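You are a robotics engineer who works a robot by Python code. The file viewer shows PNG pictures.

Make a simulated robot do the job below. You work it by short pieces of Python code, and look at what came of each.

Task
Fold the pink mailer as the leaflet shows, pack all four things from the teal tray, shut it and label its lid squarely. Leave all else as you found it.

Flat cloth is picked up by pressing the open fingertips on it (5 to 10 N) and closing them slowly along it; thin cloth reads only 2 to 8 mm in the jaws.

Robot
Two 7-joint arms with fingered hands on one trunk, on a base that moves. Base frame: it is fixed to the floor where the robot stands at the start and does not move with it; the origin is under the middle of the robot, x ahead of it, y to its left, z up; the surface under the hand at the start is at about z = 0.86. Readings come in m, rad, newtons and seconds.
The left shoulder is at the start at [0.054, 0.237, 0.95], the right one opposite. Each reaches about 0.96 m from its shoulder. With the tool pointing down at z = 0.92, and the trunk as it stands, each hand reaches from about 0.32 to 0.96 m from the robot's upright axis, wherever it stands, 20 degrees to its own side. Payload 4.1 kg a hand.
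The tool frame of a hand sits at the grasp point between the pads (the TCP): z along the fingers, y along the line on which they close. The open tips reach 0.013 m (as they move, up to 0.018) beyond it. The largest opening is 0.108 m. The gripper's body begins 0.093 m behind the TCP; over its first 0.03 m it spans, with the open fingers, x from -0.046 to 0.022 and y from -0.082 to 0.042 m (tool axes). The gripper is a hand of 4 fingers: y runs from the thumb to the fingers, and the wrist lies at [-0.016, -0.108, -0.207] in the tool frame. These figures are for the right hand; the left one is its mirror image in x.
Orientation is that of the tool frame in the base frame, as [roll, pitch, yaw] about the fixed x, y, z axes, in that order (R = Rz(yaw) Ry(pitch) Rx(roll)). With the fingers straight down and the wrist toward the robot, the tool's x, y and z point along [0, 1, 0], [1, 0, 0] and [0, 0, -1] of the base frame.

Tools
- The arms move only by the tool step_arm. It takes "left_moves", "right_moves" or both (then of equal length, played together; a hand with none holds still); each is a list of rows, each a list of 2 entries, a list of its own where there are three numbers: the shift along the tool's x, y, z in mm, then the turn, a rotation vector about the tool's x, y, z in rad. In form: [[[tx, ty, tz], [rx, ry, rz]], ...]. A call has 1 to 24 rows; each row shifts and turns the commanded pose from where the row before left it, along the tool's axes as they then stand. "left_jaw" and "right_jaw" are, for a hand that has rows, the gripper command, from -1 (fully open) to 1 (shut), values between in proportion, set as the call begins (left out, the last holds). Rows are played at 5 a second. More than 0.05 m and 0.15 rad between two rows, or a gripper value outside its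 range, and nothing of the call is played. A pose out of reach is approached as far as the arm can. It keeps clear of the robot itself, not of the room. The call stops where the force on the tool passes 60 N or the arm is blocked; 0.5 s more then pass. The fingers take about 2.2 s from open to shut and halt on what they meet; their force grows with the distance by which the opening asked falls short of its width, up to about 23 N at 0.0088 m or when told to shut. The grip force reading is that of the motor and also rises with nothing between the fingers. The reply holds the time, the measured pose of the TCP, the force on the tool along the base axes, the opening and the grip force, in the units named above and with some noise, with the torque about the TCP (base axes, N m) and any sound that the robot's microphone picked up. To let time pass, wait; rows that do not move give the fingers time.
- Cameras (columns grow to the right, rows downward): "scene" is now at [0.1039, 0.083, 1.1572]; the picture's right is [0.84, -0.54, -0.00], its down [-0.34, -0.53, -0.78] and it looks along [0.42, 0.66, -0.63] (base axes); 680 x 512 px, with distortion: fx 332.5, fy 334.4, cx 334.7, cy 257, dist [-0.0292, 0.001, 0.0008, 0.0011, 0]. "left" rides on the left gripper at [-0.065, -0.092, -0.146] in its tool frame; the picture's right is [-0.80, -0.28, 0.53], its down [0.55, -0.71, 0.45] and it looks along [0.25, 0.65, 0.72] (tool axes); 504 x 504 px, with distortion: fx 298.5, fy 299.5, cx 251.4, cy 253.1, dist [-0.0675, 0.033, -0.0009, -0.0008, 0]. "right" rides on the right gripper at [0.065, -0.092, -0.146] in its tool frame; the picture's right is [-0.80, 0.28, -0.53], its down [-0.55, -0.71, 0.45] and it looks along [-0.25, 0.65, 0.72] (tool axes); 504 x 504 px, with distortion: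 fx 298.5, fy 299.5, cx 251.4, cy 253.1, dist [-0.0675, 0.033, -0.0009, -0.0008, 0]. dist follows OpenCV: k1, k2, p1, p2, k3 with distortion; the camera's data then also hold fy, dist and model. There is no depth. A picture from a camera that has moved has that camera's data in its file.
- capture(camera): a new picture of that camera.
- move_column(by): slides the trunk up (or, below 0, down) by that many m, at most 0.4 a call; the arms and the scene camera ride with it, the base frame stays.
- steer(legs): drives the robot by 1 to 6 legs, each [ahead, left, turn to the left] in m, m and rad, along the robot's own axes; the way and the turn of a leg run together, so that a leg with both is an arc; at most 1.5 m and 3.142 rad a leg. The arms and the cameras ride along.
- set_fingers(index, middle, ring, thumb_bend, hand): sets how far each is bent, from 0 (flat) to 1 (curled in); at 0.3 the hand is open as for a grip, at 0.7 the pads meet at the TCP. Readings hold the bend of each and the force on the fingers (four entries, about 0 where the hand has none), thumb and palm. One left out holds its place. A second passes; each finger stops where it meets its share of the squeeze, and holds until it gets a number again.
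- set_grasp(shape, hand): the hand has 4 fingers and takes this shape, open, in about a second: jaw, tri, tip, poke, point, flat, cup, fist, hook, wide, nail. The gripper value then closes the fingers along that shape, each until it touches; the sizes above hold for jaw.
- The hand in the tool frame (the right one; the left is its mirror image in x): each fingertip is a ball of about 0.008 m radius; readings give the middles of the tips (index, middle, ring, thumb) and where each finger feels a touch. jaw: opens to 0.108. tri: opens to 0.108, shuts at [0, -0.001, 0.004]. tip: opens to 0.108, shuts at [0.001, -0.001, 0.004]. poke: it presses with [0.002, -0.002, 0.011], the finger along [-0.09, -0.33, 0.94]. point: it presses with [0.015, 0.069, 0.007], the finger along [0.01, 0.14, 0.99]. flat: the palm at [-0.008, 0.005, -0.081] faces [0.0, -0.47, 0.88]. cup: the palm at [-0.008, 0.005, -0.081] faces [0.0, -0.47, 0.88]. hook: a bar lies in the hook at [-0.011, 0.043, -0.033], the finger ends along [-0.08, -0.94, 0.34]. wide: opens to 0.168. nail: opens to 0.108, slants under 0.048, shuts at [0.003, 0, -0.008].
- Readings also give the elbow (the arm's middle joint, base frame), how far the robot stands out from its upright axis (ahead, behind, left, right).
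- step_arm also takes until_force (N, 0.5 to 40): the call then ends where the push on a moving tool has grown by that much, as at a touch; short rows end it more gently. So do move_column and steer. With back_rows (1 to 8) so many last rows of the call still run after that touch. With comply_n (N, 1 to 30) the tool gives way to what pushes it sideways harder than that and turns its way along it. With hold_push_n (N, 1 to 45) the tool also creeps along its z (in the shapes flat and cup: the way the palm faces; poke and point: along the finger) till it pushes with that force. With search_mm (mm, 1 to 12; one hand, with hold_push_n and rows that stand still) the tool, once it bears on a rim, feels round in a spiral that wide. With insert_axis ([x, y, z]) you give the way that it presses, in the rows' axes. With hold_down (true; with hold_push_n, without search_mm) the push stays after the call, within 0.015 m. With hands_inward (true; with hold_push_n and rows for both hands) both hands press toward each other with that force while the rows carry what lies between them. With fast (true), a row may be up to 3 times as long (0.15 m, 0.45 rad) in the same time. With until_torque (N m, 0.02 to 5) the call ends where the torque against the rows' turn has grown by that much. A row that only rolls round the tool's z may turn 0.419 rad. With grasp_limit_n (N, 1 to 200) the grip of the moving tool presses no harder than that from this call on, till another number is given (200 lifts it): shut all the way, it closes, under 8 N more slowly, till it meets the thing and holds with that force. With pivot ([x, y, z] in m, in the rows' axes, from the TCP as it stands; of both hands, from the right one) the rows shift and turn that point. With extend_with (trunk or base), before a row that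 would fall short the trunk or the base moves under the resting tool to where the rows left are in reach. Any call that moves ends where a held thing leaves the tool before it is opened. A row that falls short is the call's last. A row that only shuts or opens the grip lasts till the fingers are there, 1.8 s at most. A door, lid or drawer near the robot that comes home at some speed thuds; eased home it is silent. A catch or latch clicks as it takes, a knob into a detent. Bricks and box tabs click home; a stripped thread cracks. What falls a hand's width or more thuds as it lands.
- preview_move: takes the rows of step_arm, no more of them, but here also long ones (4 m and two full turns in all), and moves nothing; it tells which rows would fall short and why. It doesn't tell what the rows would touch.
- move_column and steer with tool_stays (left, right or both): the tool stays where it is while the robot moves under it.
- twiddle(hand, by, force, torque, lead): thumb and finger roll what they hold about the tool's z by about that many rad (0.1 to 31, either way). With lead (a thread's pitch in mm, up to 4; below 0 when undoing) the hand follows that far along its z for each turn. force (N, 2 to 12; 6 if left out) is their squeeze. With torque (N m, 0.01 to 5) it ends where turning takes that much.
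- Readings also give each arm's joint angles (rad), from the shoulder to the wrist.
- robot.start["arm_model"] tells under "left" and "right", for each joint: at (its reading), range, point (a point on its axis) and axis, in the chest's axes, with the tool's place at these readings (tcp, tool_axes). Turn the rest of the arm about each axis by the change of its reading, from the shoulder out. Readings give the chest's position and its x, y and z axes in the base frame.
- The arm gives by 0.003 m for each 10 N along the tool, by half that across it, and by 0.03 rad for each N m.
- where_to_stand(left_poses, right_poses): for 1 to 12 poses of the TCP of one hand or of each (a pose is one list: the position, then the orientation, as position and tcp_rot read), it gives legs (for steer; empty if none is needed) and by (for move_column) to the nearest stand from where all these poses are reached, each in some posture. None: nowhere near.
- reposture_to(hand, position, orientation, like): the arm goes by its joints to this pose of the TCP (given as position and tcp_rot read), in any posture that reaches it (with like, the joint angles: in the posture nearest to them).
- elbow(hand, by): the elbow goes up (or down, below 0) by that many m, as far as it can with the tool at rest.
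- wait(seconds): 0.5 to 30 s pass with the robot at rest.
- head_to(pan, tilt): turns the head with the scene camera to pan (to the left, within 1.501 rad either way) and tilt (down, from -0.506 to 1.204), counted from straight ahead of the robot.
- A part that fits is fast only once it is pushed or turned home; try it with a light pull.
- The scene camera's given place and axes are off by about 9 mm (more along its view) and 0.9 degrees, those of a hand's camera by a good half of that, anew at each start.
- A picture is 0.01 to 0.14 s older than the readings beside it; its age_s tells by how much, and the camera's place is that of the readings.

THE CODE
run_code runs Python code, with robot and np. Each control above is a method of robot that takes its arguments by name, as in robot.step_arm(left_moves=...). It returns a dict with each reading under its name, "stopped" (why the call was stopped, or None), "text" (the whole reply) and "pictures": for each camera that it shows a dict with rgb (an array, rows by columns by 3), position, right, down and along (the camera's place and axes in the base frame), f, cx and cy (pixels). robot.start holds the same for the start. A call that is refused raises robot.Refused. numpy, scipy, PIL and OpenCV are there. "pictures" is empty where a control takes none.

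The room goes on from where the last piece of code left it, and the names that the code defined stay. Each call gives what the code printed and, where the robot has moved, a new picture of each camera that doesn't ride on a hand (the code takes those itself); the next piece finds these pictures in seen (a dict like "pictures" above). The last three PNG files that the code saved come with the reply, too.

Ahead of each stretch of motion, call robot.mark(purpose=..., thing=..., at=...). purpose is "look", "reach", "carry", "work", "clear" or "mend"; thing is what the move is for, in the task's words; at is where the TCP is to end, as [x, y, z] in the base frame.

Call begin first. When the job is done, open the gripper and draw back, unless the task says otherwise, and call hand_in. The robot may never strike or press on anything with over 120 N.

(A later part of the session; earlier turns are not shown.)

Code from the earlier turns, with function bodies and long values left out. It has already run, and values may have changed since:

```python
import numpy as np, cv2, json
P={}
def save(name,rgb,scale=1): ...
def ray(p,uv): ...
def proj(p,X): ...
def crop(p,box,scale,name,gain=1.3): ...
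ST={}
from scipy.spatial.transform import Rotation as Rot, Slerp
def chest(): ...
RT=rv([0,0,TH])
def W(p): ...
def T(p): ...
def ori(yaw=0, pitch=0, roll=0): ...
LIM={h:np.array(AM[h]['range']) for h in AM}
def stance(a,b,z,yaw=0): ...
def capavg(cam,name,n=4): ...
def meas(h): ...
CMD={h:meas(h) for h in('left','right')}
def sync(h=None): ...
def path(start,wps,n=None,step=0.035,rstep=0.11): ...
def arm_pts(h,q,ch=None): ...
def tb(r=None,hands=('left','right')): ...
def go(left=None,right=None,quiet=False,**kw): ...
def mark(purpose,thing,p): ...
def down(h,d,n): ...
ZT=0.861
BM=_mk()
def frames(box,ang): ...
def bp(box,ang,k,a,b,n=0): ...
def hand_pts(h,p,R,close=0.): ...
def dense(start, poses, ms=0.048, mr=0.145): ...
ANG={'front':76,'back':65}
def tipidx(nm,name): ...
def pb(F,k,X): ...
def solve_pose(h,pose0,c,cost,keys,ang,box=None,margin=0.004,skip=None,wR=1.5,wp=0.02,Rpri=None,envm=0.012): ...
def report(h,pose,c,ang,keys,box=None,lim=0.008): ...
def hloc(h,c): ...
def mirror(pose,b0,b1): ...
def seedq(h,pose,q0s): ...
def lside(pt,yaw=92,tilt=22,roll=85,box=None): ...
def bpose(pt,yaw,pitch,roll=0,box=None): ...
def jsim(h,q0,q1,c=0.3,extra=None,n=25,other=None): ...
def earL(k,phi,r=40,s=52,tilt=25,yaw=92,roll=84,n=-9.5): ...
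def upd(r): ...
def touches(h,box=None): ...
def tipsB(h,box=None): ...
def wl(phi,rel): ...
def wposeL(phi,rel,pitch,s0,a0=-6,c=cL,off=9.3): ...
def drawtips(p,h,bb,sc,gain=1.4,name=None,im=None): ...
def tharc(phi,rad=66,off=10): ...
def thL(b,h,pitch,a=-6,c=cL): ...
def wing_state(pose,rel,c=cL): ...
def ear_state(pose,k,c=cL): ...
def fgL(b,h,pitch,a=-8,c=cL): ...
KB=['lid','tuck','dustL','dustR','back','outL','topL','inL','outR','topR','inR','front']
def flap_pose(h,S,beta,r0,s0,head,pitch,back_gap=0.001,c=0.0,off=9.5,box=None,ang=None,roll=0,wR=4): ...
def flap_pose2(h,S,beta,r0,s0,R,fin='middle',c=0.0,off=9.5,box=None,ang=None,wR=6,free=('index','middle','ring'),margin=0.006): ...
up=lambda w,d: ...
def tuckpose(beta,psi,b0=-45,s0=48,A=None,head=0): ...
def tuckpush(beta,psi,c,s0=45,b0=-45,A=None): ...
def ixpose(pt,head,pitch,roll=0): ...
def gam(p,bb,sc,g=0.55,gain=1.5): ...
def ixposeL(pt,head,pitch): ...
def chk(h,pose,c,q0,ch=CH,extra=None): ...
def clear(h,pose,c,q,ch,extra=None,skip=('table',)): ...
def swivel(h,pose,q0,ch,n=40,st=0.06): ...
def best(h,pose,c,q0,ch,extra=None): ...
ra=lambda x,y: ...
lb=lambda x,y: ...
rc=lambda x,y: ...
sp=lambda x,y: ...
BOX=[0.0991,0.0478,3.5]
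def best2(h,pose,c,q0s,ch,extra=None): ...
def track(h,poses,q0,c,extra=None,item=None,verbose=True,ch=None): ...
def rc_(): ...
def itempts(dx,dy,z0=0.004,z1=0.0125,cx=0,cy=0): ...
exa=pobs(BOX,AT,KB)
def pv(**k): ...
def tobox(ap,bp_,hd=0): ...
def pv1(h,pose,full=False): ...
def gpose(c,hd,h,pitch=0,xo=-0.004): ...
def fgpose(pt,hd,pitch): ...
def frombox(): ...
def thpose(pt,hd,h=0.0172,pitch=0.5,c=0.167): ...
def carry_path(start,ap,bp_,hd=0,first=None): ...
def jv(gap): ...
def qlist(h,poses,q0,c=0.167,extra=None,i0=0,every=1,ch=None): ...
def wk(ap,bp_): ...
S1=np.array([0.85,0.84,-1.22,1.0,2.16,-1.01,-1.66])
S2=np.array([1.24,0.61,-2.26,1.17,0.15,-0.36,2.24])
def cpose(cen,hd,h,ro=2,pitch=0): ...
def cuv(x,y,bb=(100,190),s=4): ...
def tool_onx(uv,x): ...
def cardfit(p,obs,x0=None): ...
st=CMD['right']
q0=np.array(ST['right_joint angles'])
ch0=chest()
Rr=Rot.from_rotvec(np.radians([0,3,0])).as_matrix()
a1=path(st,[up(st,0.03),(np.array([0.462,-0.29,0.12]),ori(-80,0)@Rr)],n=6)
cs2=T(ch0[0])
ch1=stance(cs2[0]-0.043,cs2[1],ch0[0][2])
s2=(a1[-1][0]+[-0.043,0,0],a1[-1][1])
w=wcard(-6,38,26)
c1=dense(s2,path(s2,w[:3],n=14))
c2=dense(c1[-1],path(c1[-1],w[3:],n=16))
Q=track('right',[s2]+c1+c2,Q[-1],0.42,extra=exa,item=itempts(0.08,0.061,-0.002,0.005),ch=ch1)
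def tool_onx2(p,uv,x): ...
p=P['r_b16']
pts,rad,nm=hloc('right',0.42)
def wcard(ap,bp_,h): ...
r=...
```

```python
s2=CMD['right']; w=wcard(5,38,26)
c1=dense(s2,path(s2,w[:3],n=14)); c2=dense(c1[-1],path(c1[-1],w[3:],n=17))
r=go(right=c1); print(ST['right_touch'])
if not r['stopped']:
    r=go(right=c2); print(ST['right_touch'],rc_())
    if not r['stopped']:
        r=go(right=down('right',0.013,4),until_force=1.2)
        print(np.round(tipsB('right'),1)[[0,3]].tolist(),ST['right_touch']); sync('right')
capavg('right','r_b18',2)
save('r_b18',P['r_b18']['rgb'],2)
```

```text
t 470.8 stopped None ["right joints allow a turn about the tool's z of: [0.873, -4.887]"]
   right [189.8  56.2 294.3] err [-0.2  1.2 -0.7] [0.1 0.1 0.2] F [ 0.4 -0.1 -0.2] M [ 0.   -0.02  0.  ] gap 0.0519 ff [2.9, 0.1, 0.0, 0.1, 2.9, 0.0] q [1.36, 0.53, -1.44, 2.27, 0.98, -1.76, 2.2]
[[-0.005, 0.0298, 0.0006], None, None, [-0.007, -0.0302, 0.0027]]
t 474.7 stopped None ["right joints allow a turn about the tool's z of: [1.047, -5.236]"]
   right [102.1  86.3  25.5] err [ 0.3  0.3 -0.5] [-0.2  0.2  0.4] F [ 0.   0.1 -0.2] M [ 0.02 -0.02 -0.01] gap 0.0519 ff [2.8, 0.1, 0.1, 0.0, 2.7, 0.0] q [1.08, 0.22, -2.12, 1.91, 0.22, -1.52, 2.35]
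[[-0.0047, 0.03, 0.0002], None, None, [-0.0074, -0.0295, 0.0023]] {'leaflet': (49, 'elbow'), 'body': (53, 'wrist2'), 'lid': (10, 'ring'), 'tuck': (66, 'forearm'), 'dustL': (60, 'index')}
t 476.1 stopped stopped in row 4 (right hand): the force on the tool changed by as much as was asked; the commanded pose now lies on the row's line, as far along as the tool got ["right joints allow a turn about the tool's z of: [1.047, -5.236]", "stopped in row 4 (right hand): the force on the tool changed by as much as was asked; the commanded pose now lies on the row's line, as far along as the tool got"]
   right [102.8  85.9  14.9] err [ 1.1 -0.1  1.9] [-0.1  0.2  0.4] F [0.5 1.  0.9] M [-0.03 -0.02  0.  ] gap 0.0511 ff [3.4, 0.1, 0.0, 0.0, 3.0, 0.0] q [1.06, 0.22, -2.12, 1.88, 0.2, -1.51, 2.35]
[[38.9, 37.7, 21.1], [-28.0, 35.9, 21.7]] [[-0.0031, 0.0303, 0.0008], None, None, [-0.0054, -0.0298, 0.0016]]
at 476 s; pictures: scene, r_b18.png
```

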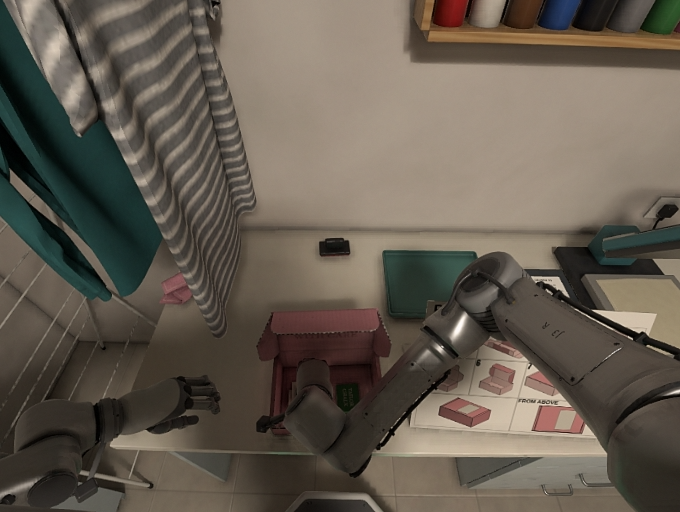

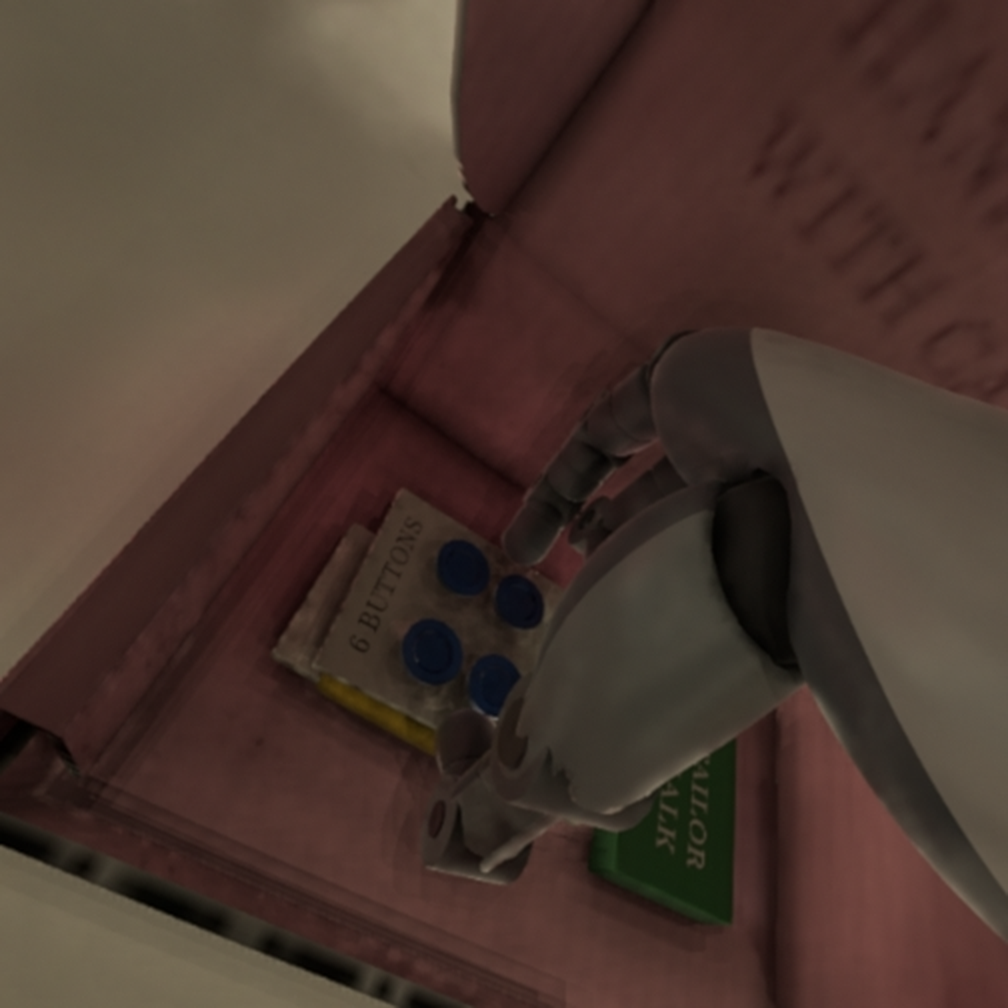

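```python
p,R=CMD['right']
mark('clear','button card',p+[0,0,0.03])
r=go(right=[(p+[0,0,z],R) for z in (0.0005,0.002,0.005,0.012,0.022)],right_jaw=jv(0.057),grasp_limit_n=1.5)
print(ST['right_fingertips'],ST['right_touch'])
capavg('right','r_b19',2)
save('r_b19',P['r_b19']['rgb'],2)
for k in ('s_p4','l_p4','s_p5','r_p5'): print(k,np.round(T(P[k]['position']),3))
```

```text
t 478.2 stopped None ["right joints allow a turn about the tool's z of: [1.047, -5.061]"]
   right [103.   86.3  37.7] err [0.1 0.4 0.8] [0. 0. 0.] F [ 0.8 -0.7 -0.1] M [-0.04 -0.02  0.01] gap 0.0571 ff [0.0, 0.0, 0.0, 0.1, 0.0, 0.1] q [1.03, 0.25, -2.05, 1.94, 0.2, -1.56, 2.28]
[[0.0006, 0.0359, -0.0027], [-0.0092, -0.0045, -0.051], [-0.0271, -0.0078, -0.0601], [-0.0022, -0.036, -0.0051]] None
s_p4 [-0.151  0.039  0.779]
l_p4 [-0.094  0.364  0.205]
s_p5 [-0.172  0.035  0.755]
r_p5 [-0.007  0.155  0.312]
at 478 s; pictures: scene, r_b19.png
```

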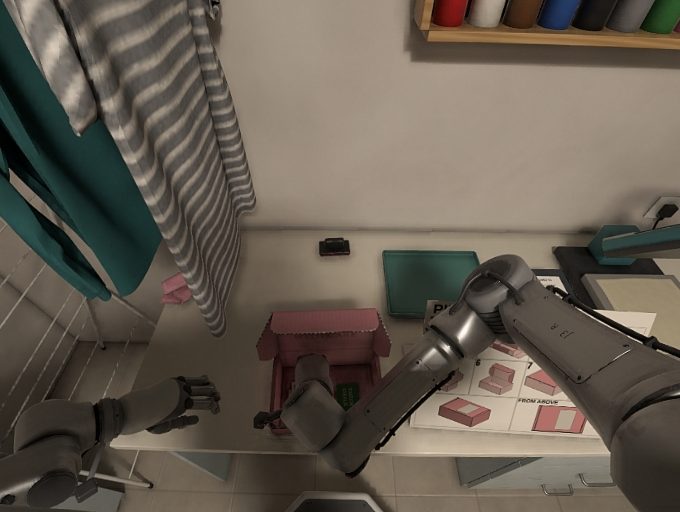

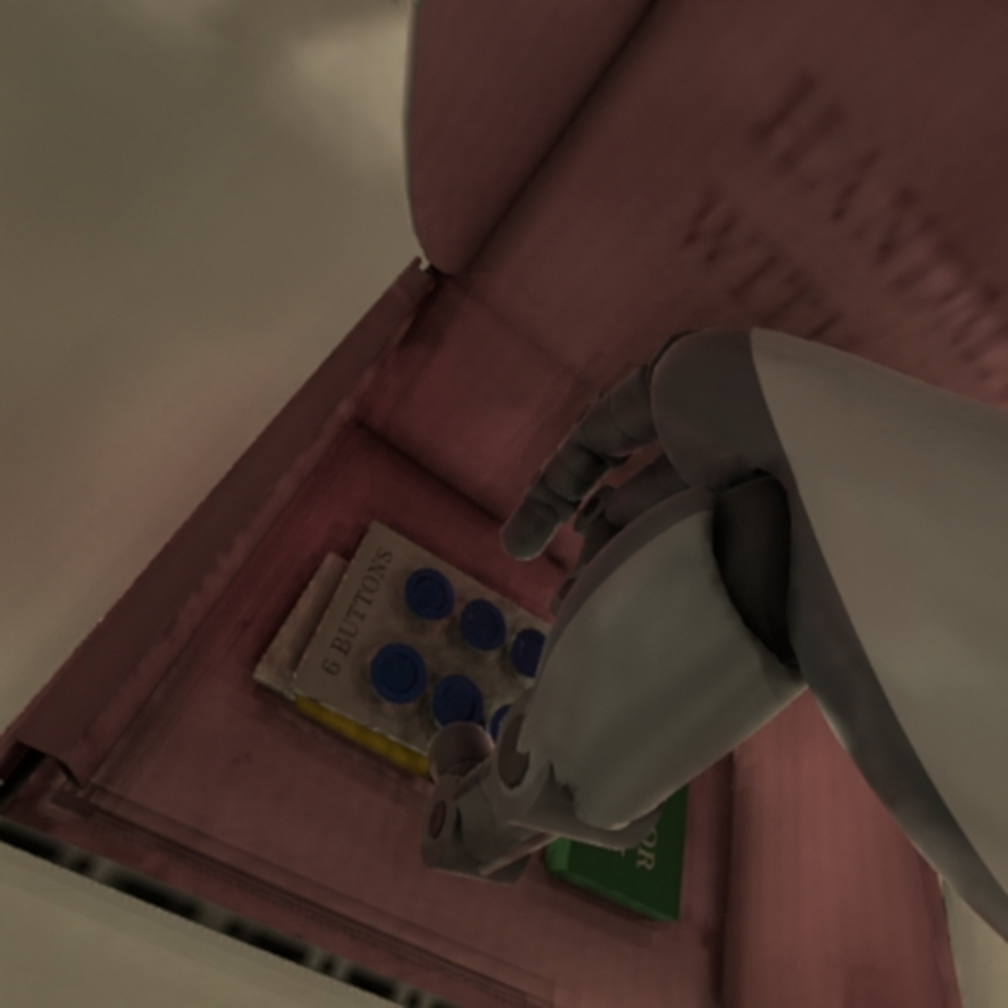

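```python
for k in ('r_p4','r_p5','r_p6','r_p7','r_p8'): print(k,np.round(T(P[k]['position']),3),np.round(RT.T@np.array(P[k]['along']),2))
save('a',P['s_p5']['rgb'],2); save('b',P['r_p5']['rgb'],2); save('c',P['r_p6']['rgb'],2)
```

```text
r_p4 [-0.008  0.156  0.311] [ 0.51 -0.27 -0.82]
r_p5 [-0.007  0.155  0.312] [ 0.51 -0.27 -0.82]
r_p6 [ 0.349 -0.13   0.214] [ 0.23 -0.26 -0.94]
r_p7 [ 0.386 -0.128  0.178] [ 0.49 -0.26 -0.83]
r_p8 [ 0.274 -0.154  0.159] [ 0.7   0.09 -0.71]
at 478 s; pictures: a.png, b.png, c.png
```

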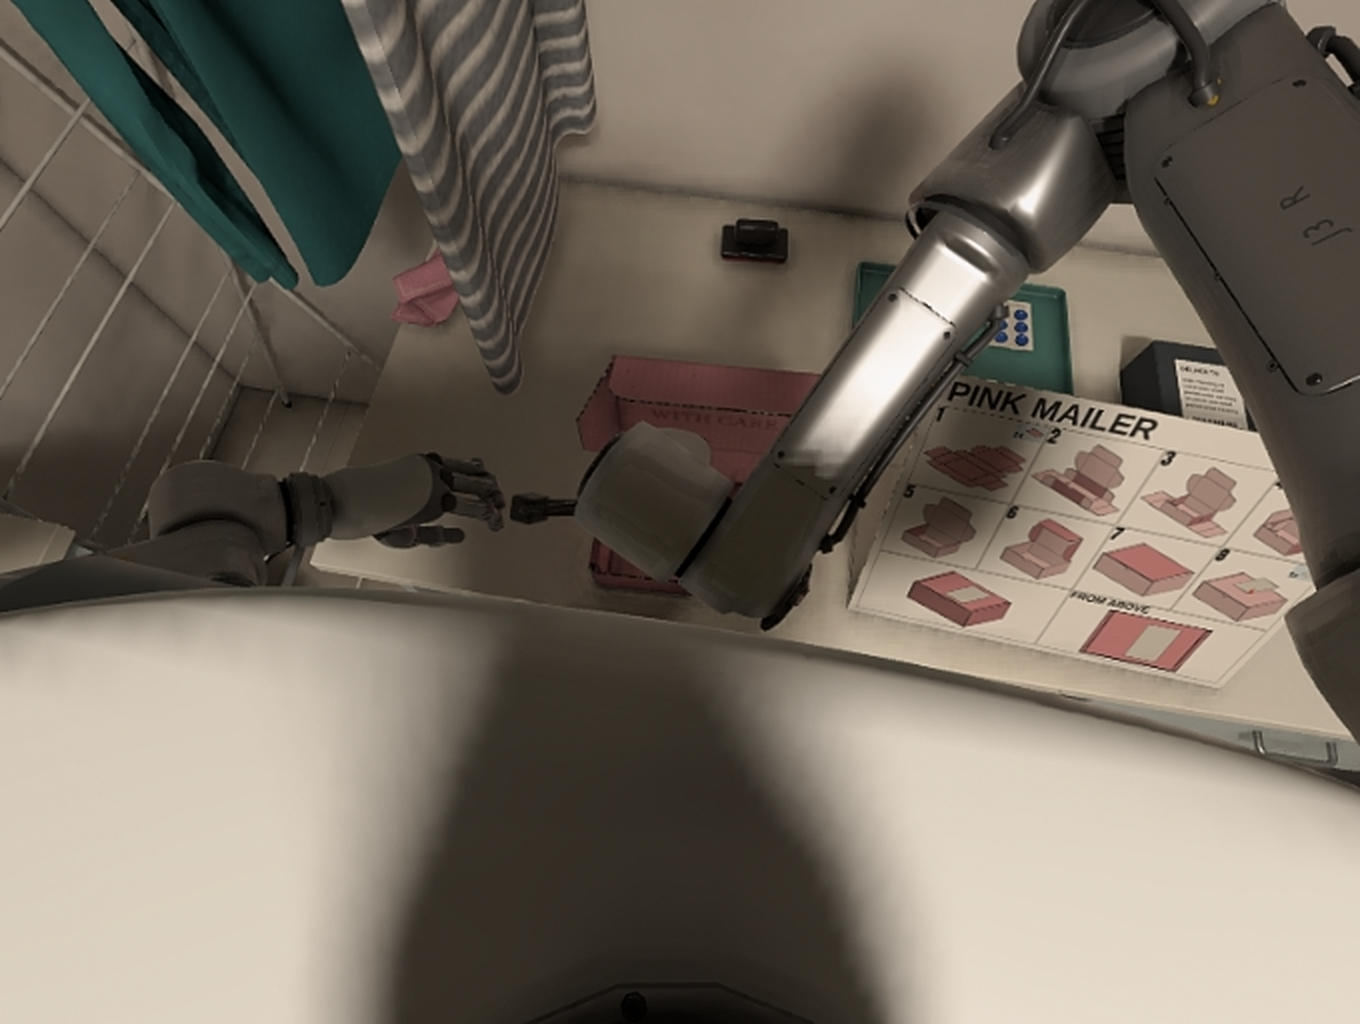

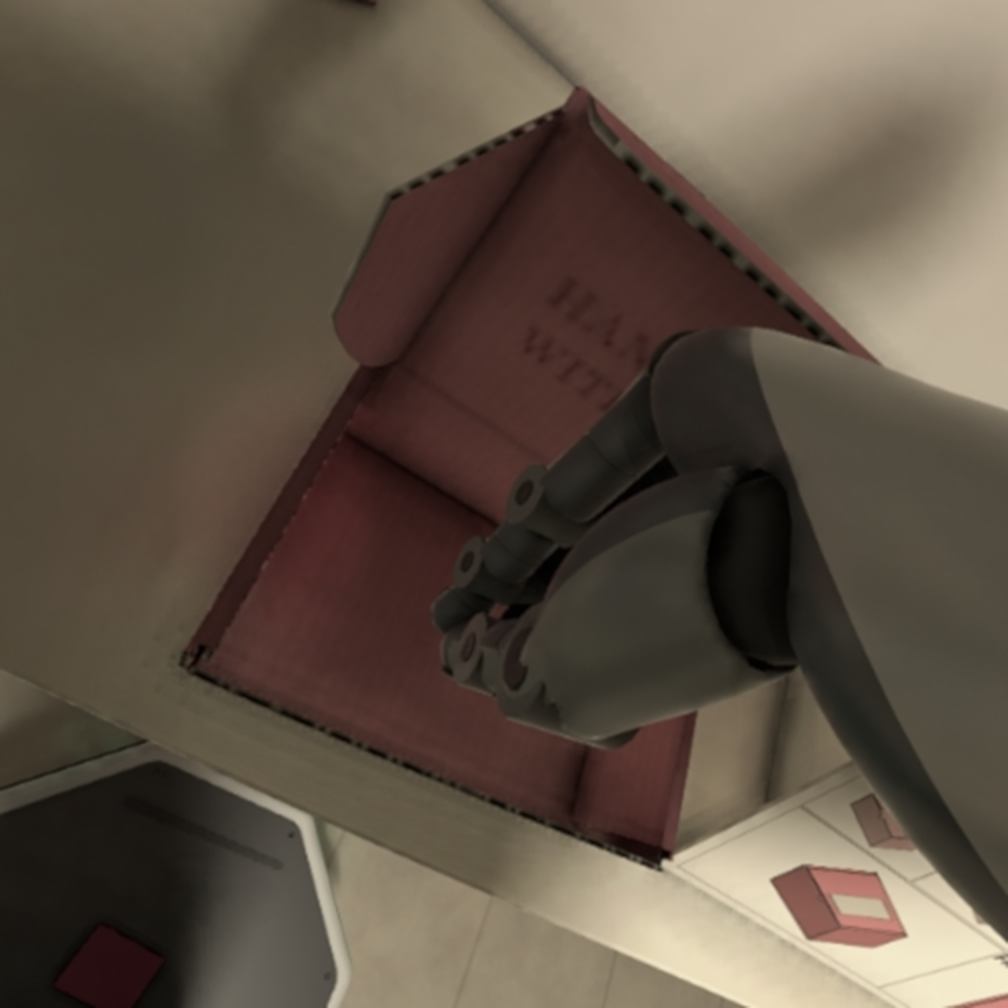

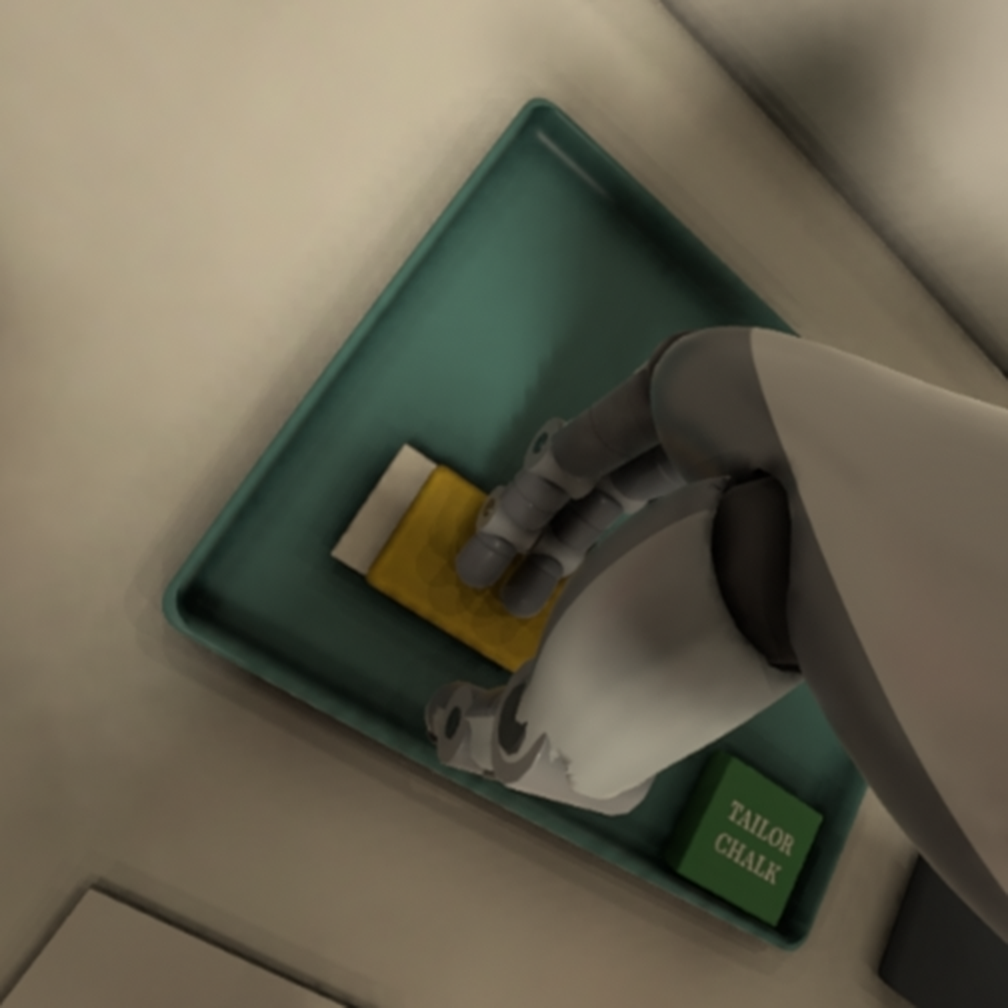

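```python
print({k:BM[k] for k in ('back','lid','dustL','tuck','front','inL')})
def lidang(alpha,A=None,**k):
    A=dict(A or ANG); A['lid']=180-alpha-A['back']; A.update(k); return A
def corner(h,alpha,beta=97,rt=100,s_t=38,phi=45,c=0.5,A=None,box=None,tilt=0):
    box=box or BOX; S='L' if h=='left' else 'R'; sg=1 if S=='L' else -1
    A=lidang(alpha,A,dustL=beta,dustR=beta); Rl,tl=frames(box,A)['lid']
    z=-Rl[:,0]; y=-Rl[:,2]*np.cos(np.radians(phi))-sg*Rl[:,1]*np.sin(np.radians(phi)); R=np.c_[np.cross(y,z),y,z]
    R=R@Rot.from_rotvec([np.radians(tilt),0,0]).as_matrix()
    L_,rad,nm=hloc(h,c); th=bp(box,A,'dust'+S,148.5+rt,sg*(107.5+s_t),-9.5)
    return (th-R@L_[tipidx(nm,'thumb')],R),A
for h in ('left','right'):
    for c in (0.4,0.5,0.55):
        ps,A=corner(h,85,c=c); print(h,c,report(h,ps,c,A,KB))
ps,A=corner('right',38,c=0.5); print(report('right',ps,0.5,A,KB))
```

```text
{'back': ('base', (74.5, 0), (0, -1), [(74.5, -113.5), (148.5, -113.5), (148.5, 113.5), (74.5, 113.5)]), 'lid': ('back', (148.5, 0), (0, -1), [(148.5, -107.5), (293, -107.5), (293, 107.5), (148.5, 107.5)]), 'dustL': ('lid', (0, 107.5), (1, 0), [(149, 107.5), (153, 124), (163, 139), (183, 155), (207, 171), (263, 171), (284, 107.5)]), 'tuck': ('lid', (293, 0), (0, -1), [(293, -103), (340, -103), (353, -98), (360, -85), (360, 85), (353, 98), (340, 103), (293, 103)]), 'front': ('base', (-74.5, 0), (0, 1), [(-74.5, -113.5), (-148.5, -113.5), (-148.5, -11), (-141, -8), (-138, 0), (-141, 8), (-148.5, 11), (-148.5, 113.5), (-74.5, 113.5)]), 'inL': ('topL', (0, 198), (1, 0), [(-72, 198), (-69, 269), (-54, 269), (-54, 272), (-24, 272), (-24, 269), (24, 269), (24, 272), (54, 272), (54, 269), (69, 269), (72, 198)])}
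left 0.4 p [ 60.6  80.9 175.4] z [ 0.09 -0.   -1.  ] y [ 0.7  -0.71  0.06] th [ 35. 112. 171.] ix [ 83.  46. 173.] | lid/index -1, tuck/index-7 -0, tuck/thumb-9 -10, dustL/thumb-3 -1
left 0.5 p [ 57.4  85.1 175.2] z [ 0.09 -0.   -1.  ] y [ 0.7  -0.71  0.06] th [ 35. 112. 171.] ix [ 76.  54. 173.] | lid/index -8, lid/middle 6, tuck/index-7 -5, tuck/thumb-9 -8, dustL/thumb -1
left 0.55 p [ 55.8  87.2 175.1] z [ 0.09 -0.   -1.  ] y [ 0.7  -0.71  0.06] th [ 35. 112. 171.] ix [ 72.  58. 173.] | lid/index-2 -9, lid/middle 2, tuck/index-7 -7, tuck/thumb-9 -7, dustL/thumb -1
right 0.4 p [ 60.6 -80.9 175.4] z [ 0.09 -0.   -1.  ] y [0.7  0.71 0.06] th [  35. -112.  171.] ix [ 83. -46. 173.] | lid/index -1, tuck/index-7 -0, tuck/thumb-9 -10, dustR/thumb-3 -1
right 0.5 p [ 57.4 -85.1 175.2] z [ 0.09 -0.   -1.  ] y [0.7  0.71 0.06] th [  35. -112.  171.] ix [ 76. -54. 173.] | lid/index -8, lid/middle 6, tuck/index-7 -5, tuck/thumb-9 -8, dustR/thumb -1
right 0.55 p [ 55.8 -87.2 175.1] z [ 0.09 -0.   -1.  ] y [0.7  0.71 0.06] th [  35. -112.  171.] ix [ 72. -58. 173.] | lid/index-2 -9, lid/middle 2, tuck/index-7 -7, tuck/thumb-9 -7, dustR/thumb -1
p [ -8.1 -85.1 124.5] z [ 0.79 -0.   -0.62] y [0.44 0.71 0.56] th [ -20. -112.  105.] ix [  6. -54. 136.] | lid/index -8, lid/middle 6, tuck/index-7 -5, tuck/thumb-9 -8, dustR/thumb -1
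at 478 s; pictures: none, as the robot has not moved
```

```python
def corner2(h,alpha,beta=97,c=0.42,rt=106,s_t=38,A=None,box=None,margin=0.005):
    box=box or BOX; S='L' if h=='left' else 'R'; sg=1 if S=='L' else -1
    p0,A=corner(h,alpha,beta,rt,s_t,45,c,A,box)
    def cost(X,nm,F,p,R):
        t=pb(F,'dust'+S,X[tipidx(nm,'thumb')]); i=pb(F,'lid',X[tipidx(nm,'index')])
        return [(t[0]-148.5-rt)*0.5,(sg*t[1]-107.5-s_t)*0.5,(t[2]+9.5)*3,(i[2]+9.5)*3,max(0,i[0]-283)*2]
    def skip(nm): return [('dust'+S,np.where(nm=='thumb')[0][-3:],-0.001),('lid',np.where(nm=='index')[0][-3:],-0.001)]
    return solve_pose(h,p0,c,cost,['lid','tuck','dust'+S],A,box=box,margin=margin,skip=skip,wR=6),A
F_=frames(BOX,ANG); print(pb(F_,'lid',bp(BOX,ANG,'lid',200,10,-5)))
for c in (0.33,0.42,0.5):
    ps,A=corner2('right',85,c=c); print(c,report('right',ps,c,A,KB))
    F_=frames(BOX,A); L_,rad,nm=hloc('right',c); X=ps[0]+L_@ps[1].T
    print('   thumb on flap',np.round(pb(F_,'dustR',X[tipidx(nm,'thumb')])),'index on lid',np.round(pb(F_,'lid',X[tipidx(nm,'index')])),'middle',np.round(pb(F_,'lid',X[tipidx(nm,'middle')])))
```

```text
[200.  10.  -5.]
0.33 p [ 60.5 -78.  187.2] z [-0.12  0.3  -0.94] y [0.66 0.74 0.15] th [  35. -112.  177.] ix [ 82. -39. 193.] | lid/index -0, tuck/index-3 6, tuck/thumb-8 5, dustR/thumb -1
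   thumb on flap [ 255. -146.  -10.] index on lid [266. -39. -10.] middle [260. -50. -24.]
0.42 p [ 60.8 -83.7 185.4] z [-0.07  0.26 -0.96] y [0.72 0.68 0.13] th [  35. -112.  177.] ix [ 82. -50. 189.] | lid/index -0, tuck/index-4 6, tuck/thumb-8 5, dustR/thumb -1
   thumb on flap [ 255. -145.  -10.] index on lid [262. -50. -10.] middle [257. -63. -23.]
0.5 p [ 60.8 -89.3 184.8] z [-0.    0.23 -0.97] y [0.79 0.6  0.14] th [  35. -112.  177.] ix [ 83. -61. 187.] | lid/index -0, tuck/index-4 7, tuck/thumb-8 5, dustR/thumb -1
   thumb on flap [ 255. -145.  -10.] index on lid [261. -61. -10.] middle [257. -75. -21.]
at 478 s; pictures: none, as the robot has not moved
```

```python
QL=[np.array(ST['left_joint angles']),np.array([-0.3,0.5,0.5,1.2,0,0,0]),np.array([0.3,0.3,1.0,1.2,-1,0.5,0.5])]
QR=[np.array(ST['right_joint angles']),S1,S2,np.array([0.3,0.5,-0.5,1.2,0,0,0])]
print(np.round(LIM['left'].T,2),np.round(LIM['right'].T,2))
CP={(h,al):corner2(h,al,c=0.42) for h in('left','right') for al in (85,38)}
def bestq(h,pose,c,q0s,ch,extra=None,skip=('table','body')):
    out=[]
    for q0 in q0s:
        for q in swivel(h,pose,np.array(q0),ch,n=25):
            cl=clear(h,pose,c,q,ch,extra,skip=skip); k=min(cl,key=lambda k:cl[k][0]); m=np.minimum(q-LIM[h][:,0],LIM[h][:,1]-q).min()
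            out.append((min(cl[k][0],0.06)+0.05*min(m,0.5),cl[k][0],k,cl[k][1],m,q))
    if not out: return 'out of reach'
    o=max(out,key=lambda o:o[0]); return '%.0f %s/%s m %.2f q %s'%(o[1]*1000,o[2],o[3],o[4],np.round(o[5],2))
for (a_,z_) in ((-0.50,1.12),(-0.56,1.12),(-0.56,1.06)):
    ch=stance(a_,0.035,z_); print('stance',a_,z_)
    for k,(ps,A) in CP.items(): print('  ',k,bestq(k[0],ps,0.42,QL if k[0]=='left' else QR,ch))
    print('   deck',bestq('left',(np.array([a_+0.037,0.055,0.286-ZT]),ori(-97,0)),0.15,QL,ch))
    for hd in (-90,-60): print('   place',hd,bestq('left',bpose((-10,-10,34),hd,0),0.15,QL,ch,extra=exa))
```

```text
[[-1.15 -0.4  -2.57  0.03 -2.86 -2.01 -3.  ]
 [ 2.97  2.57  2.57  2.51  2.86  2.01  3.  ]] [[-1.15 -0.4  -2.57  0.03 -2.86 -2.01 -3.  ]
 [ 2.97  2.57  2.57  2.51  2.86  2.01  3.  ]]
stance -0.5 1.12
   ('left', 85) 11 shirt/palm m 0.49 q [ 0.96  0.69 -0.39  2.03  1.08 -1.51  0.54]
   ('left', 38) 106 shirt/palm m 0.20 q [ 1.5   1.27 -1.9   2.32 -0.54 -0.78  1.81]
   ('right', 85) 27 leaflet/palm m 0.52 q [ 2.06  1.   -1.96  1.79  2.34 -0.4   0.02]
   ('right', 38) 64 leaflet/thumb m 0.33 q [ 1.81  1.16 -2.22  2.18 -0.8  -0.71  2.22]
   deck 530 shirt/upper m 0.75 q [-0.07  0.35 -1.64  1.08 -0.31 -0.09  0.19]
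   place -90 -15 tuck/wrist m 0.63 q [ 1.76  0.83 -1.77  1.88  2.04 -0.51 -0.39]
   place -60 27 back/ring m 0.47 q [ 0.86  0.48 -0.67  2.04  0.93 -1.52  0.3 ]
stance -0.56 1.12
   ('left', 85) 11 shirt/palm m 0.67 q [ 1.75  1.1  -1.63  1.85  1.5  -0.55  0.68]
   ('left', 38) 106 shirt/palm m 0.39 q [ 1.49  1.22 -1.83  2.12 -0.55 -0.63  1.87]
   ('right', 85) 27 leaflet/palm m 0.52 q [ 1.88  0.91 -2.04  1.31 -0.25  0.6   2.44]
   ('right', 38) 64 leaflet/thumb m 0.53 q [ 1.69  1.14 -2.03  1.98 -0.84 -0.53  2.27]
   deck 590 shirt/upper m 0.75 q [-0.07  0.35 -1.64  1.08 -0.31 -0.09  0.19]
   place -90 -15 tuck/wrist m 0.57 q [ 1.75  0.73 -1.76  1.6   2.29 -0.62 -0.68]
   place -60 27 back/ring m 0.64 q [ 1.66  0.82 -1.74  1.87  1.3  -0.55  0.6 ]
stance -0.56 1.06
   ('left', 85) 11 shirt/palm m 0.72 q [ 1.88  1.11 -1.64  1.79  1.7  -0.61  0.57]
   ('left', 38) 106 shirt/palm m 0.34 q [ 1.62  1.28 -1.83  2.17 -0.38 -0.58  1.8 ]
   ('right', 85) 27 leaflet/palm m 0.53 q [ 1.95  0.94 -1.7   1.47  2.33 -0.7  -0.04]
   ('right', 38) 64 leaflet/thumb m 0.50 q [ 1.84  1.19 -2.06  2.01 -0.76 -0.45  2.28]
   deck 586 shirt/upper m 0.81 q [-0.    0.47 -1.75  1.39 -0.32 -0.29  0.29]
   place -90 -15 tuck/wrist m 0.54 q [ 1.82  0.77 -1.71  1.6   2.33 -0.71 -0.65]
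   place -60 27 back/ring m 0.63 q [ 1.78  0.86 -1.74  1.88  1.49 -0.58  0.51]
at 478 s; pictures: none, as the robot has not moved
```

```python
st=CMD['right']; q0=np.array(ST['right_joint angles'])
wR=[bpose((0,38,75),0,0),bpose((-16,34,115),0,-4),(np.array([0.04,0.04,0.20]),ori(8,-10)),(np.array([0.02,-0.06,0.27]),ori(25,-2)),(np.array([0.01,-0.15,0.32]),ori(38,10))]
pr=dense(st,path(st,wR,n=14)); Q=track('right',pr,q0,0.4,extra=exa); print(pv(right=pr))
cs=T(chest()[0]); DA,DZ=-0.255,-0.31
chN=stance(cs[0]+DA,cs[1],chest()[0][2]+DZ); an=cs[0]+DA
pl=meas('left'); sL=(pl[0]+[DA,0,DZ],pl[1]); qL=np.array(ST['left_joint angles'])
ND=np.array([an+0.037,cs[1]+0.02,0.286-ZT])
down_=dense(sL,path(sL,[(ND+[0.14,0.14,0.22],ori(-80,10)),(ND+[0.02,0.02,0.10],ori(-96,2)),(ND,ori(-98,0))],n=16))
Q=qlist('left',down_,qL,c=0.1,ch=chN,every=3)
wU=[(ND+[0.01,0.005,0.05],ori(-98,0)),(ND+[0.13,0.07,0.2],ori(-85,8)),(ND+[0.27,0.13,0.45],ori(-70,15)),(ND+[0.38,0.10,0.66],ori(-62,12)),(np.array([0.0,0.075,0.15]),ori(-60,5)),bpose((-22,-5,115),-58,0),bpose((-10,-10,40),-58,0)]
up_=dense(down_[-1],path(down_[-1],wU,n=30)); print(len(up_))
Q=qlist('left',up_,Q[-1],c=0.2,ch=chN,every=3,extra=exa)
Q2=track('left',up_,Q[0],0.2,extra=exa,item=itempts(0.06,0.085),ch=chN)
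```

```text
n 14 margin -0.41@12 q [ 1.29  1.87 -2.44  2.51 -0.49 -0.75  1.43] elbow [-0.18 -0.58  0.67] 
     table 42@0 index | leaflet 54@0 elbow | body 28@5 wrist2 | lid 14@0 ring | tuck 18@4 ring | back 19@0 ring | outL 60@0 index | topL 53@0 index | inL 53@0 index | front 30@1 thumb
right hand would fall short: row 7, 8, 9, 10, 11, 12, 13, 14 (row 7: joint 4, 6 at its end (1 is at the shoulder); short by 0.012 m and 0.017 rad; the last pose is in reach with the trunk moved by -0.25 m; with extend_with the robot looks for a place from which the rows are in reach)
False
0 [-0.237  0.275 -0.216] [-0.3   1.26 -0.77  2.31  0.95 -0.14 -0.44] [-0.52  0.62  0.13] {}
3 [-0.292  0.24  -0.279] [-0.27  1.14 -0.93  2.24  0.84 -0.24 -0.55] [-0.53  0.6   0.09] {}
6 [-0.362  0.186 -0.355] [-0.26  0.94 -1.08  2.11  0.68 -0.4  -0.65] [-0.54  0.55  0.02] {'body': (47, 'index')}
9 [-0.444  0.107 -0.423] [-0.33  0.66 -1.18  1.91  0.44 -0.52 -0.73] [-0.58  0.47 -0.04] {'body': (-69, 'index')}
12 [-0.49   0.059 -0.498] [-0.31  0.46 -1.26  1.59  0.38 -0.5  -0.81] [-0.58  0.4  -0.08] {'body': (-125, 'palm')}
15 [-0.502  0.047 -0.575] [-0.23  0.31 -1.33  1.23  0.47 -0.32 -0.89] [-0.55  0.35 -0.1 ] {'body': (-139, 'palm')}
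31
0 [-0.499  0.048 -0.555] [-0.25  0.34 -1.31  1.33  0.43 -0.38 -0.86] [-0.56  0.36 -0.1 ] {'body': (-136, 'palm')}
3 [-0.473  0.062 -0.488] [-0.3   0.48 -1.25  1.64  0.38 -0.51 -0.78] [-0.58  0.41 -0.08] {'body': (-108, 'palm')}
6 [-0.408  0.098 -0.417] [-0.26  0.65 -1.18  1.92  0.48 -0.55 -0.69] [-0.56  0.47 -0.05] {'body': (-33, 'index')}
9 [-0.341  0.133 -0.326] [-0.23  0.82 -1.06  2.19  0.57 -0.6  -0.55] [-0.54  0.52 -0.01] {'body': (46, 'index')}
12 [-0.28   0.166 -0.215] [-0.2   1.   -0.89  2.44  0.65 -0.65 -0.35] [-0.52  0.57  0.04] {}
15 [-0.219  0.176 -0.098] [-0.07  1.15 -0.73  2.51  0.72 -0.71 -0.03] [-0.47  0.61  0.09] {}
18 [-0.162  0.161  0.029] [ 0.29  1.28 -0.58  2.51  0.95 -0.87  0.33] [-0.37  0.62  0.16] {}
21 [-0.088  0.13   0.113] [ 0.76  1.1  -0.58  2.51  1.21 -1.16  0.49] [-0.24  0.57  0.17] {'front': (62, 'ring')}
24 [0.006 0.072 0.15 ] [ 1.09  0.88 -0.73  2.27  1.28 -1.29  0.48] [-0.15  0.48  0.21] {'front': (64, 'thumb')}
27 [0.08  0.041 0.11 ] [ 1.17  0.74 -0.88  1.99  1.19 -1.29  0.45] [-0.11  0.43  0.2 ] {'lid': (43, 'ring'), 'tuck': (25, 'palm'), 'dustR': (66, 'middle'), 'back': (53, 'ring'), 'topL': (67, 'thumb'), 'inL': (67, 'thumb'), 'outR': (60, 'index'), 'topR': (54, 'index'), 'inR': (54, 'index'), 'front': (41, 'thumb')}
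30 [0.09  0.037 0.04 ] [ 1.09  0.7  -0.96  1.94  1.08 -1.19  0.42] [-0.12  0.43  0.17] {'lid': (28, 'ring'), 'tuck': (35, 'wrist'), 'dustL': (53, 'wrist'), 'dustR': (59, 'ring'), 'back': (27, 'ring'), 'topL': (67, 'thumb'), 'inL': (64, 'thumb'), 'outR': (49, 'index'), 'topR': (47, 'index'), 'inR': (43, 'index'), 'front': (35, 'thumb')}
  n 31 margin -0.21@18 q [ 1.09  0.7  -0.96  1.94  1.08 -1.19  0.42] elbow [-0.12  0.43  0.17] 
     table 27@30 index | body -136@0 palm | lid 28@30 ring | tuck 23@26 palm | dustL 53@30 wrist | dustR 59@30 ring | back 27@30 ring | outR 49@30 index | topR 44@29 index | inR 43@30 index | front 35@30 thumb | item:lid 47@29  | item:back 38@30  | item:outR 53@30  | item:topR 49@28  | item:inR 47@30  | item:front 18@28
at 478 s; pictures: scene
```

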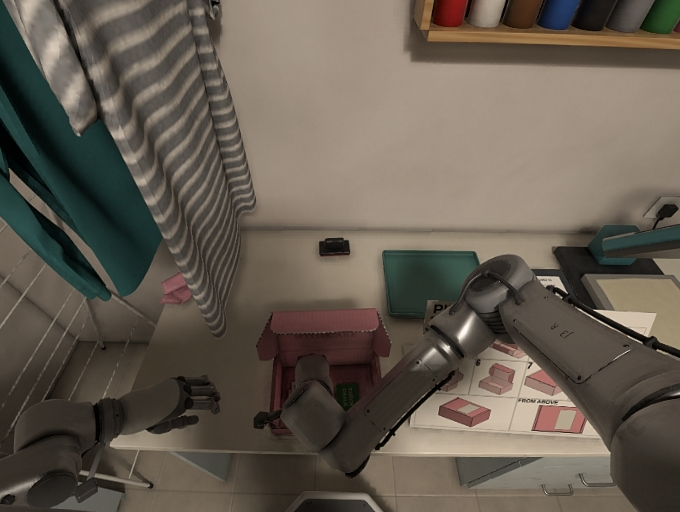

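```python
wR=[bpose((0,38,75),0,0),bpose((-16,36,115),0,-4),(np.array([0.055,0.07,0.17]),ori(2,-10))]
pr=dense(st,path(st,wR,n=6)); QRr=track('right',pr,q0,0.4,extra=exa); print(pv(right=pr))
DA,DZ=-0.29,-0.31
chN=stance(cs[0]+DA,cs[1],chest()[0][2]+DZ); an=cs[0]+DA
sL=(pl[0]+[DA,0,DZ],pl[1]); sR=(pr[-1][0]+[DA,0,DZ],pr[-1][1])
ND=np.array([an+0.037,cs[1]+0.02,0.286-ZT])
down_=dense(sL,path(sL,[(ND+[0.14,0.14,0.22],ori(-80,10)),(ND+[0.02,0.02,0.10],ori(-96,2)),(ND,ori(-98,0))],n=16))
Q=track('left',down_,qL,0.1,ch=chN)
wU=[(ND+[0.01,0.005,0.05],ori(-98,0)),(ND+[0.15,0.03,0.17],ori(-88,0)),(ND+[0.33,0.04,0.36],ori(-74,0)),(np.array([-0.11,0.06,0.0]),ori(-64,0)),(np.array([-0.05,0.055,0.125]),ori(-60,0)),(np.array([0.03,0.048,0.15]),ori(-58,0)),bpose((-16,-5,112),-56,0),bpose((-6,-10,40),-55,0)]
up_=dense(down_[-1],path(down_[-1],wU,n=30)); print(len(up_))
Q2=track('left',up_,Q[-1],0.2,extra=exa,item=itempts(0.06,0.085),ch=chN); print([round(q[3],2) for q in Q2])
rp=dense(sR,path(sR,[(np.array([-0.17,-0.10,-0.05]),ori(15,5)),(np.array([-0.12,-0.20,0.12]),ori(35,15))],n=16))
Q3=track('right',rp,QRr[-1],0.4,ch=chN,extra=exa); print([round(q[3],2) for q in Q3])
for k,(ps,A) in CP.items(): print('  ',k,bestq(k[0],ps,0.42,[Q2[-1]] if k[0]=='left' else [Q3[-1]],chN))
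```

```text
n 6 margin 0.16@5 q [ 1.09  0.34 -1.78  2.35  0.5  -1.82  2.23] elbow [ 0.14 -0.25  0.41] 
     table 42@0 index | leaflet 54@0 elbow | body 33@5 wrist2 | lid 14@0 ring | tuck 15@4 palm | back 19@0 ring | outL 60@0 index | topL 53@1 index | inL 53@0 index | front 30@1 thumb
every row is in reach
True
  n 16 margin 0.20@0 q [-0.23  0.31 -1.33  1.23  0.47 -0.32 -0.89] elbow [-0.59  0.35 -0.1 ] 
     body -139@15 palm
30
  n 30 margin 0.10@17 q [ 0.99  0.53 -0.74  1.79  0.99 -1.37  0.28] elbow [-0.16  0.38  0.11] 
     table 27@29 index | body -137@0 palm | lid 22@29 ring | tuck 17@25 palm | dustL 54@29 wrist | dustR 59@29 middle | back 22@29 ring | outR 50@29 index | topR 46@28 index | inR 44@29 index | front 37@29 thumb | item:lid 42@28  | item:back 33@29  | item:outR 53@29  | item:topR 49@27  | item:inR 47@29  | item:front 21@29 
[np.float64(1.34), np.float64(1.45), np.float64(1.54), np.float64(1.63), np.float64(1.72), np.float64(1.79), np.float64(1.87), np.float64(1.94), np.float64(2.01), np.float64(2.08), np.float64(2.13), np.float64(2.19), np.float64(2.24), np.float64(2.28), np.float64(2.33), np.float64(2.37), np.float64(2.4), np.float64(2.41), np.float64(2.41), np.float64(2.4), np.float64(2.37), np.float64(2.32), np.float64(2.23), np.float64(2.11), np.float64(1.99), np.float64(1.89), np.float64(1.84), np.float64(1.82), np.float64(1.8), np.float64(1.79)]
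  n 16 margin -0.16@10 q [ 1.99  1.8  -2.38  2.51  0.32 -0.48  1.33] elbow [-0.43 -0.57  0.4 ] 
     body 37@0 wrist2
[np.float64(2.38), np.float64(2.43), np.float64(2.47), np.float64(2.51), np.float64(2.51), np.float64(2.51), np.float64(2.51), np.float64(2.51), np.float64(2.51), np.float64(2.51), np.float64(2.51), np.float64(2.51), np.float64(2.51), np.float64(2.51), np.float64(2.51), np.float64(2.51)]
   ('left', 85) 11 shirt/palm m 0.72 q [ 1.69  1.09 -1.55  1.79  1.53 -0.6   0.6 ]
   ('left', 38) 106 shirt/palm m 0.38 q [ 1.02  1.16 -1.25  2.14 -0.19 -0.57  1.27]
   ('right', 85) 27 leaflet/palm m 0.53 q [ 1.87  0.87 -2.04  1.25 -0.23  0.62  2.43]
   ('right', 38) 64 leaflet/thumb m 0.53 q [ 1.7   1.1  -2.03  1.93 -0.85 -0.52  2.3 ]
at 478 s; pictures: scene
```

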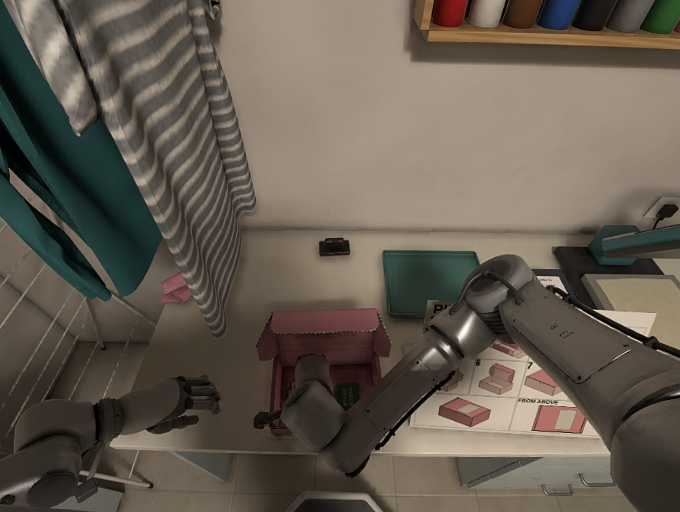

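```python
hvR=(CP[('right',85)][0][0]+np.array([-0.03,-0.02,0.11]),CP[('right',85)][0][1])
print(np.round(hvR[0],3))
rp=dense(sR,path(sR,[(np.array([-0.13,0.03,-0.04]),ori(8,-8)),(np.array([-0.06,0.0,0.12]),ori(16,-6)),(np.array([0.03,-0.04,0.255]),ori(30,0)),hvR],n=18))
Q3=track('right',rp,QRr[-1],0.2,ch=chN,extra=exa); print([float(round(q[3],2)) for q in Q3],[float(round(q[5],2)) for q in Q3])
def pair(h1,p1,q1,c1,h2,p2,q2,c2,ch):
    A_=hand_pts(h1,p1[0],p1[1],c1)+arm_pts(h1,q1,ch); B_=hand_pts(h2,p2[0],p2[1],c2)+arm_pts(h2,q2,ch)
    X=np.array([a[0] for a in A_]); Y=np.array([a[0] for a in B_]); D=np.linalg.norm(X[:,None]-Y[None],axis=2)-np.array([a[1] for a in A_])[:,None]-np.array([a[1] for a in B_])[None]
    i,j=np.unravel_index(D.argmin(),D.shape); return round(D[i,j]*1000),A_[i][2],B_[j][2]
print(min(pair('left',w_,q,0.2,'right',rp[-1],Q3[-1],0.0,chN) for w_,q in zip(up_,Q2)))
print(min(pair('left',down_[min(i,15)],Q[min(i,15)],0.1,'right',rp[i],Q3[i],0.2,chN) for i in range(len(rp))))
```

```text
[ 0.135 -0.052  0.295]
  n 18 margin 0.09@6 q [ 1.6   0.95 -1.03  1.54  1.85 -1.08  0.23] elbow [-0.16 -0.4   0.37] 
     table 34@6 ring | body 49@0 wrist2 | tuck 23@14 ring | front 31@7 ring
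[2.36, 2.37, 2.39, 2.39, 2.4, 2.41, 2.42, 2.41, 2.39, 2.34, 2.29, 2.21, 2.13, 2.03, 1.91, 1.78, 1.65, 1.54] [-1.79, -1.75, -1.7, -1.65, -1.6, -1.56, -1.52, -1.47, -1.43, -1.38, -1.32, -1.27, -1.23, -1.16, -1.1, -1.07, -1.06, -1.08]
(86, 'palm', 'index')
(163, 'middle', 'index')
at 478 s; pictures: none, as the robot has not moved
```

```python
pts=W(np.array([[a_,b_,-ZT+0.05] for a_ in (-0.6,-0.75,-0.9) for b_ in (-0.3,0.0,0.35)]))
res=[]
for k,p in P.items():
    try:
        d=(pts-np.array(p['position']))@np.array(p['along']); uv=proj(p,pts); H_,W_=p['rgb'].shape[:2]
        ok=(d>0.05)&(uv[:,0]>0)&(uv[:,0]<W_)&(uv[:,1]>0)&(uv[:,1]<H_)
        if ok.any(): res.append((int(ok.sum()),k))
    except Exception as e: pass
print(sorted(res)[::-1][:12]); print(len(P)); print(T(np.zeros(3)))
```

```text
[(2, 's_p5')]
242
[-2.70000000e-01 -7.01954547e-18 -8.61000000e-01]
at 478 s; pictures: none, as the robot has not moved
```

```python
mark('clear','button card',pr[-1][0])
r=go(right=pr)
mark('look','floor behind the robot',pr[-1][0])
r=robot.head_to(pan=1.5,tilt=0.6); upd(r)
capavg('scene','s_back',2); save('a',P['s_back']['rgb'],2)
im=P['s_back']; 
for a_ in (-0.3,-0.6,-0.9,-1.2):
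    print(a_,[np.round(proj(im,W(np.array([[a_,b_,-ZT]])))[0]*2).tolist() for b_ in (0.35,0.7,1.2)])
```

```text
t 479.8 stopped None ["right joints allow a turn about the tool's z of: [0.698, -4.363]"]
   right [ 54.6  69.6 170.9] err [-0.4 -0.4  0.9] [ 0.3 -0.6 -0.2] F [-0.1  0.1 -0.5] M [-0.01  0.02  0.03] gap 0.0571 ff [0.0, 0.0, 0.1, 0.1, 0.0, 0.0] q [1.12, 0.34, -1.81, 2.37, 0.5, -1.82, 2.27]
-0.3 [[619.0, 1230.0], [621.0, 1002.0], [622.0, 793.0]]
-0.6 [[447.0, 1239.0], [481.0, 1009.0], [513.0, 798.0]]
-0.9 [[274.0, 1245.0], [340.0, 1014.0], [403.0, 802.0]]
-1.2 [[103.0, 1249.0], [200.0, 1019.0], [293.0, 805.0]]
at 482 s; pictures: scene, a.png
```

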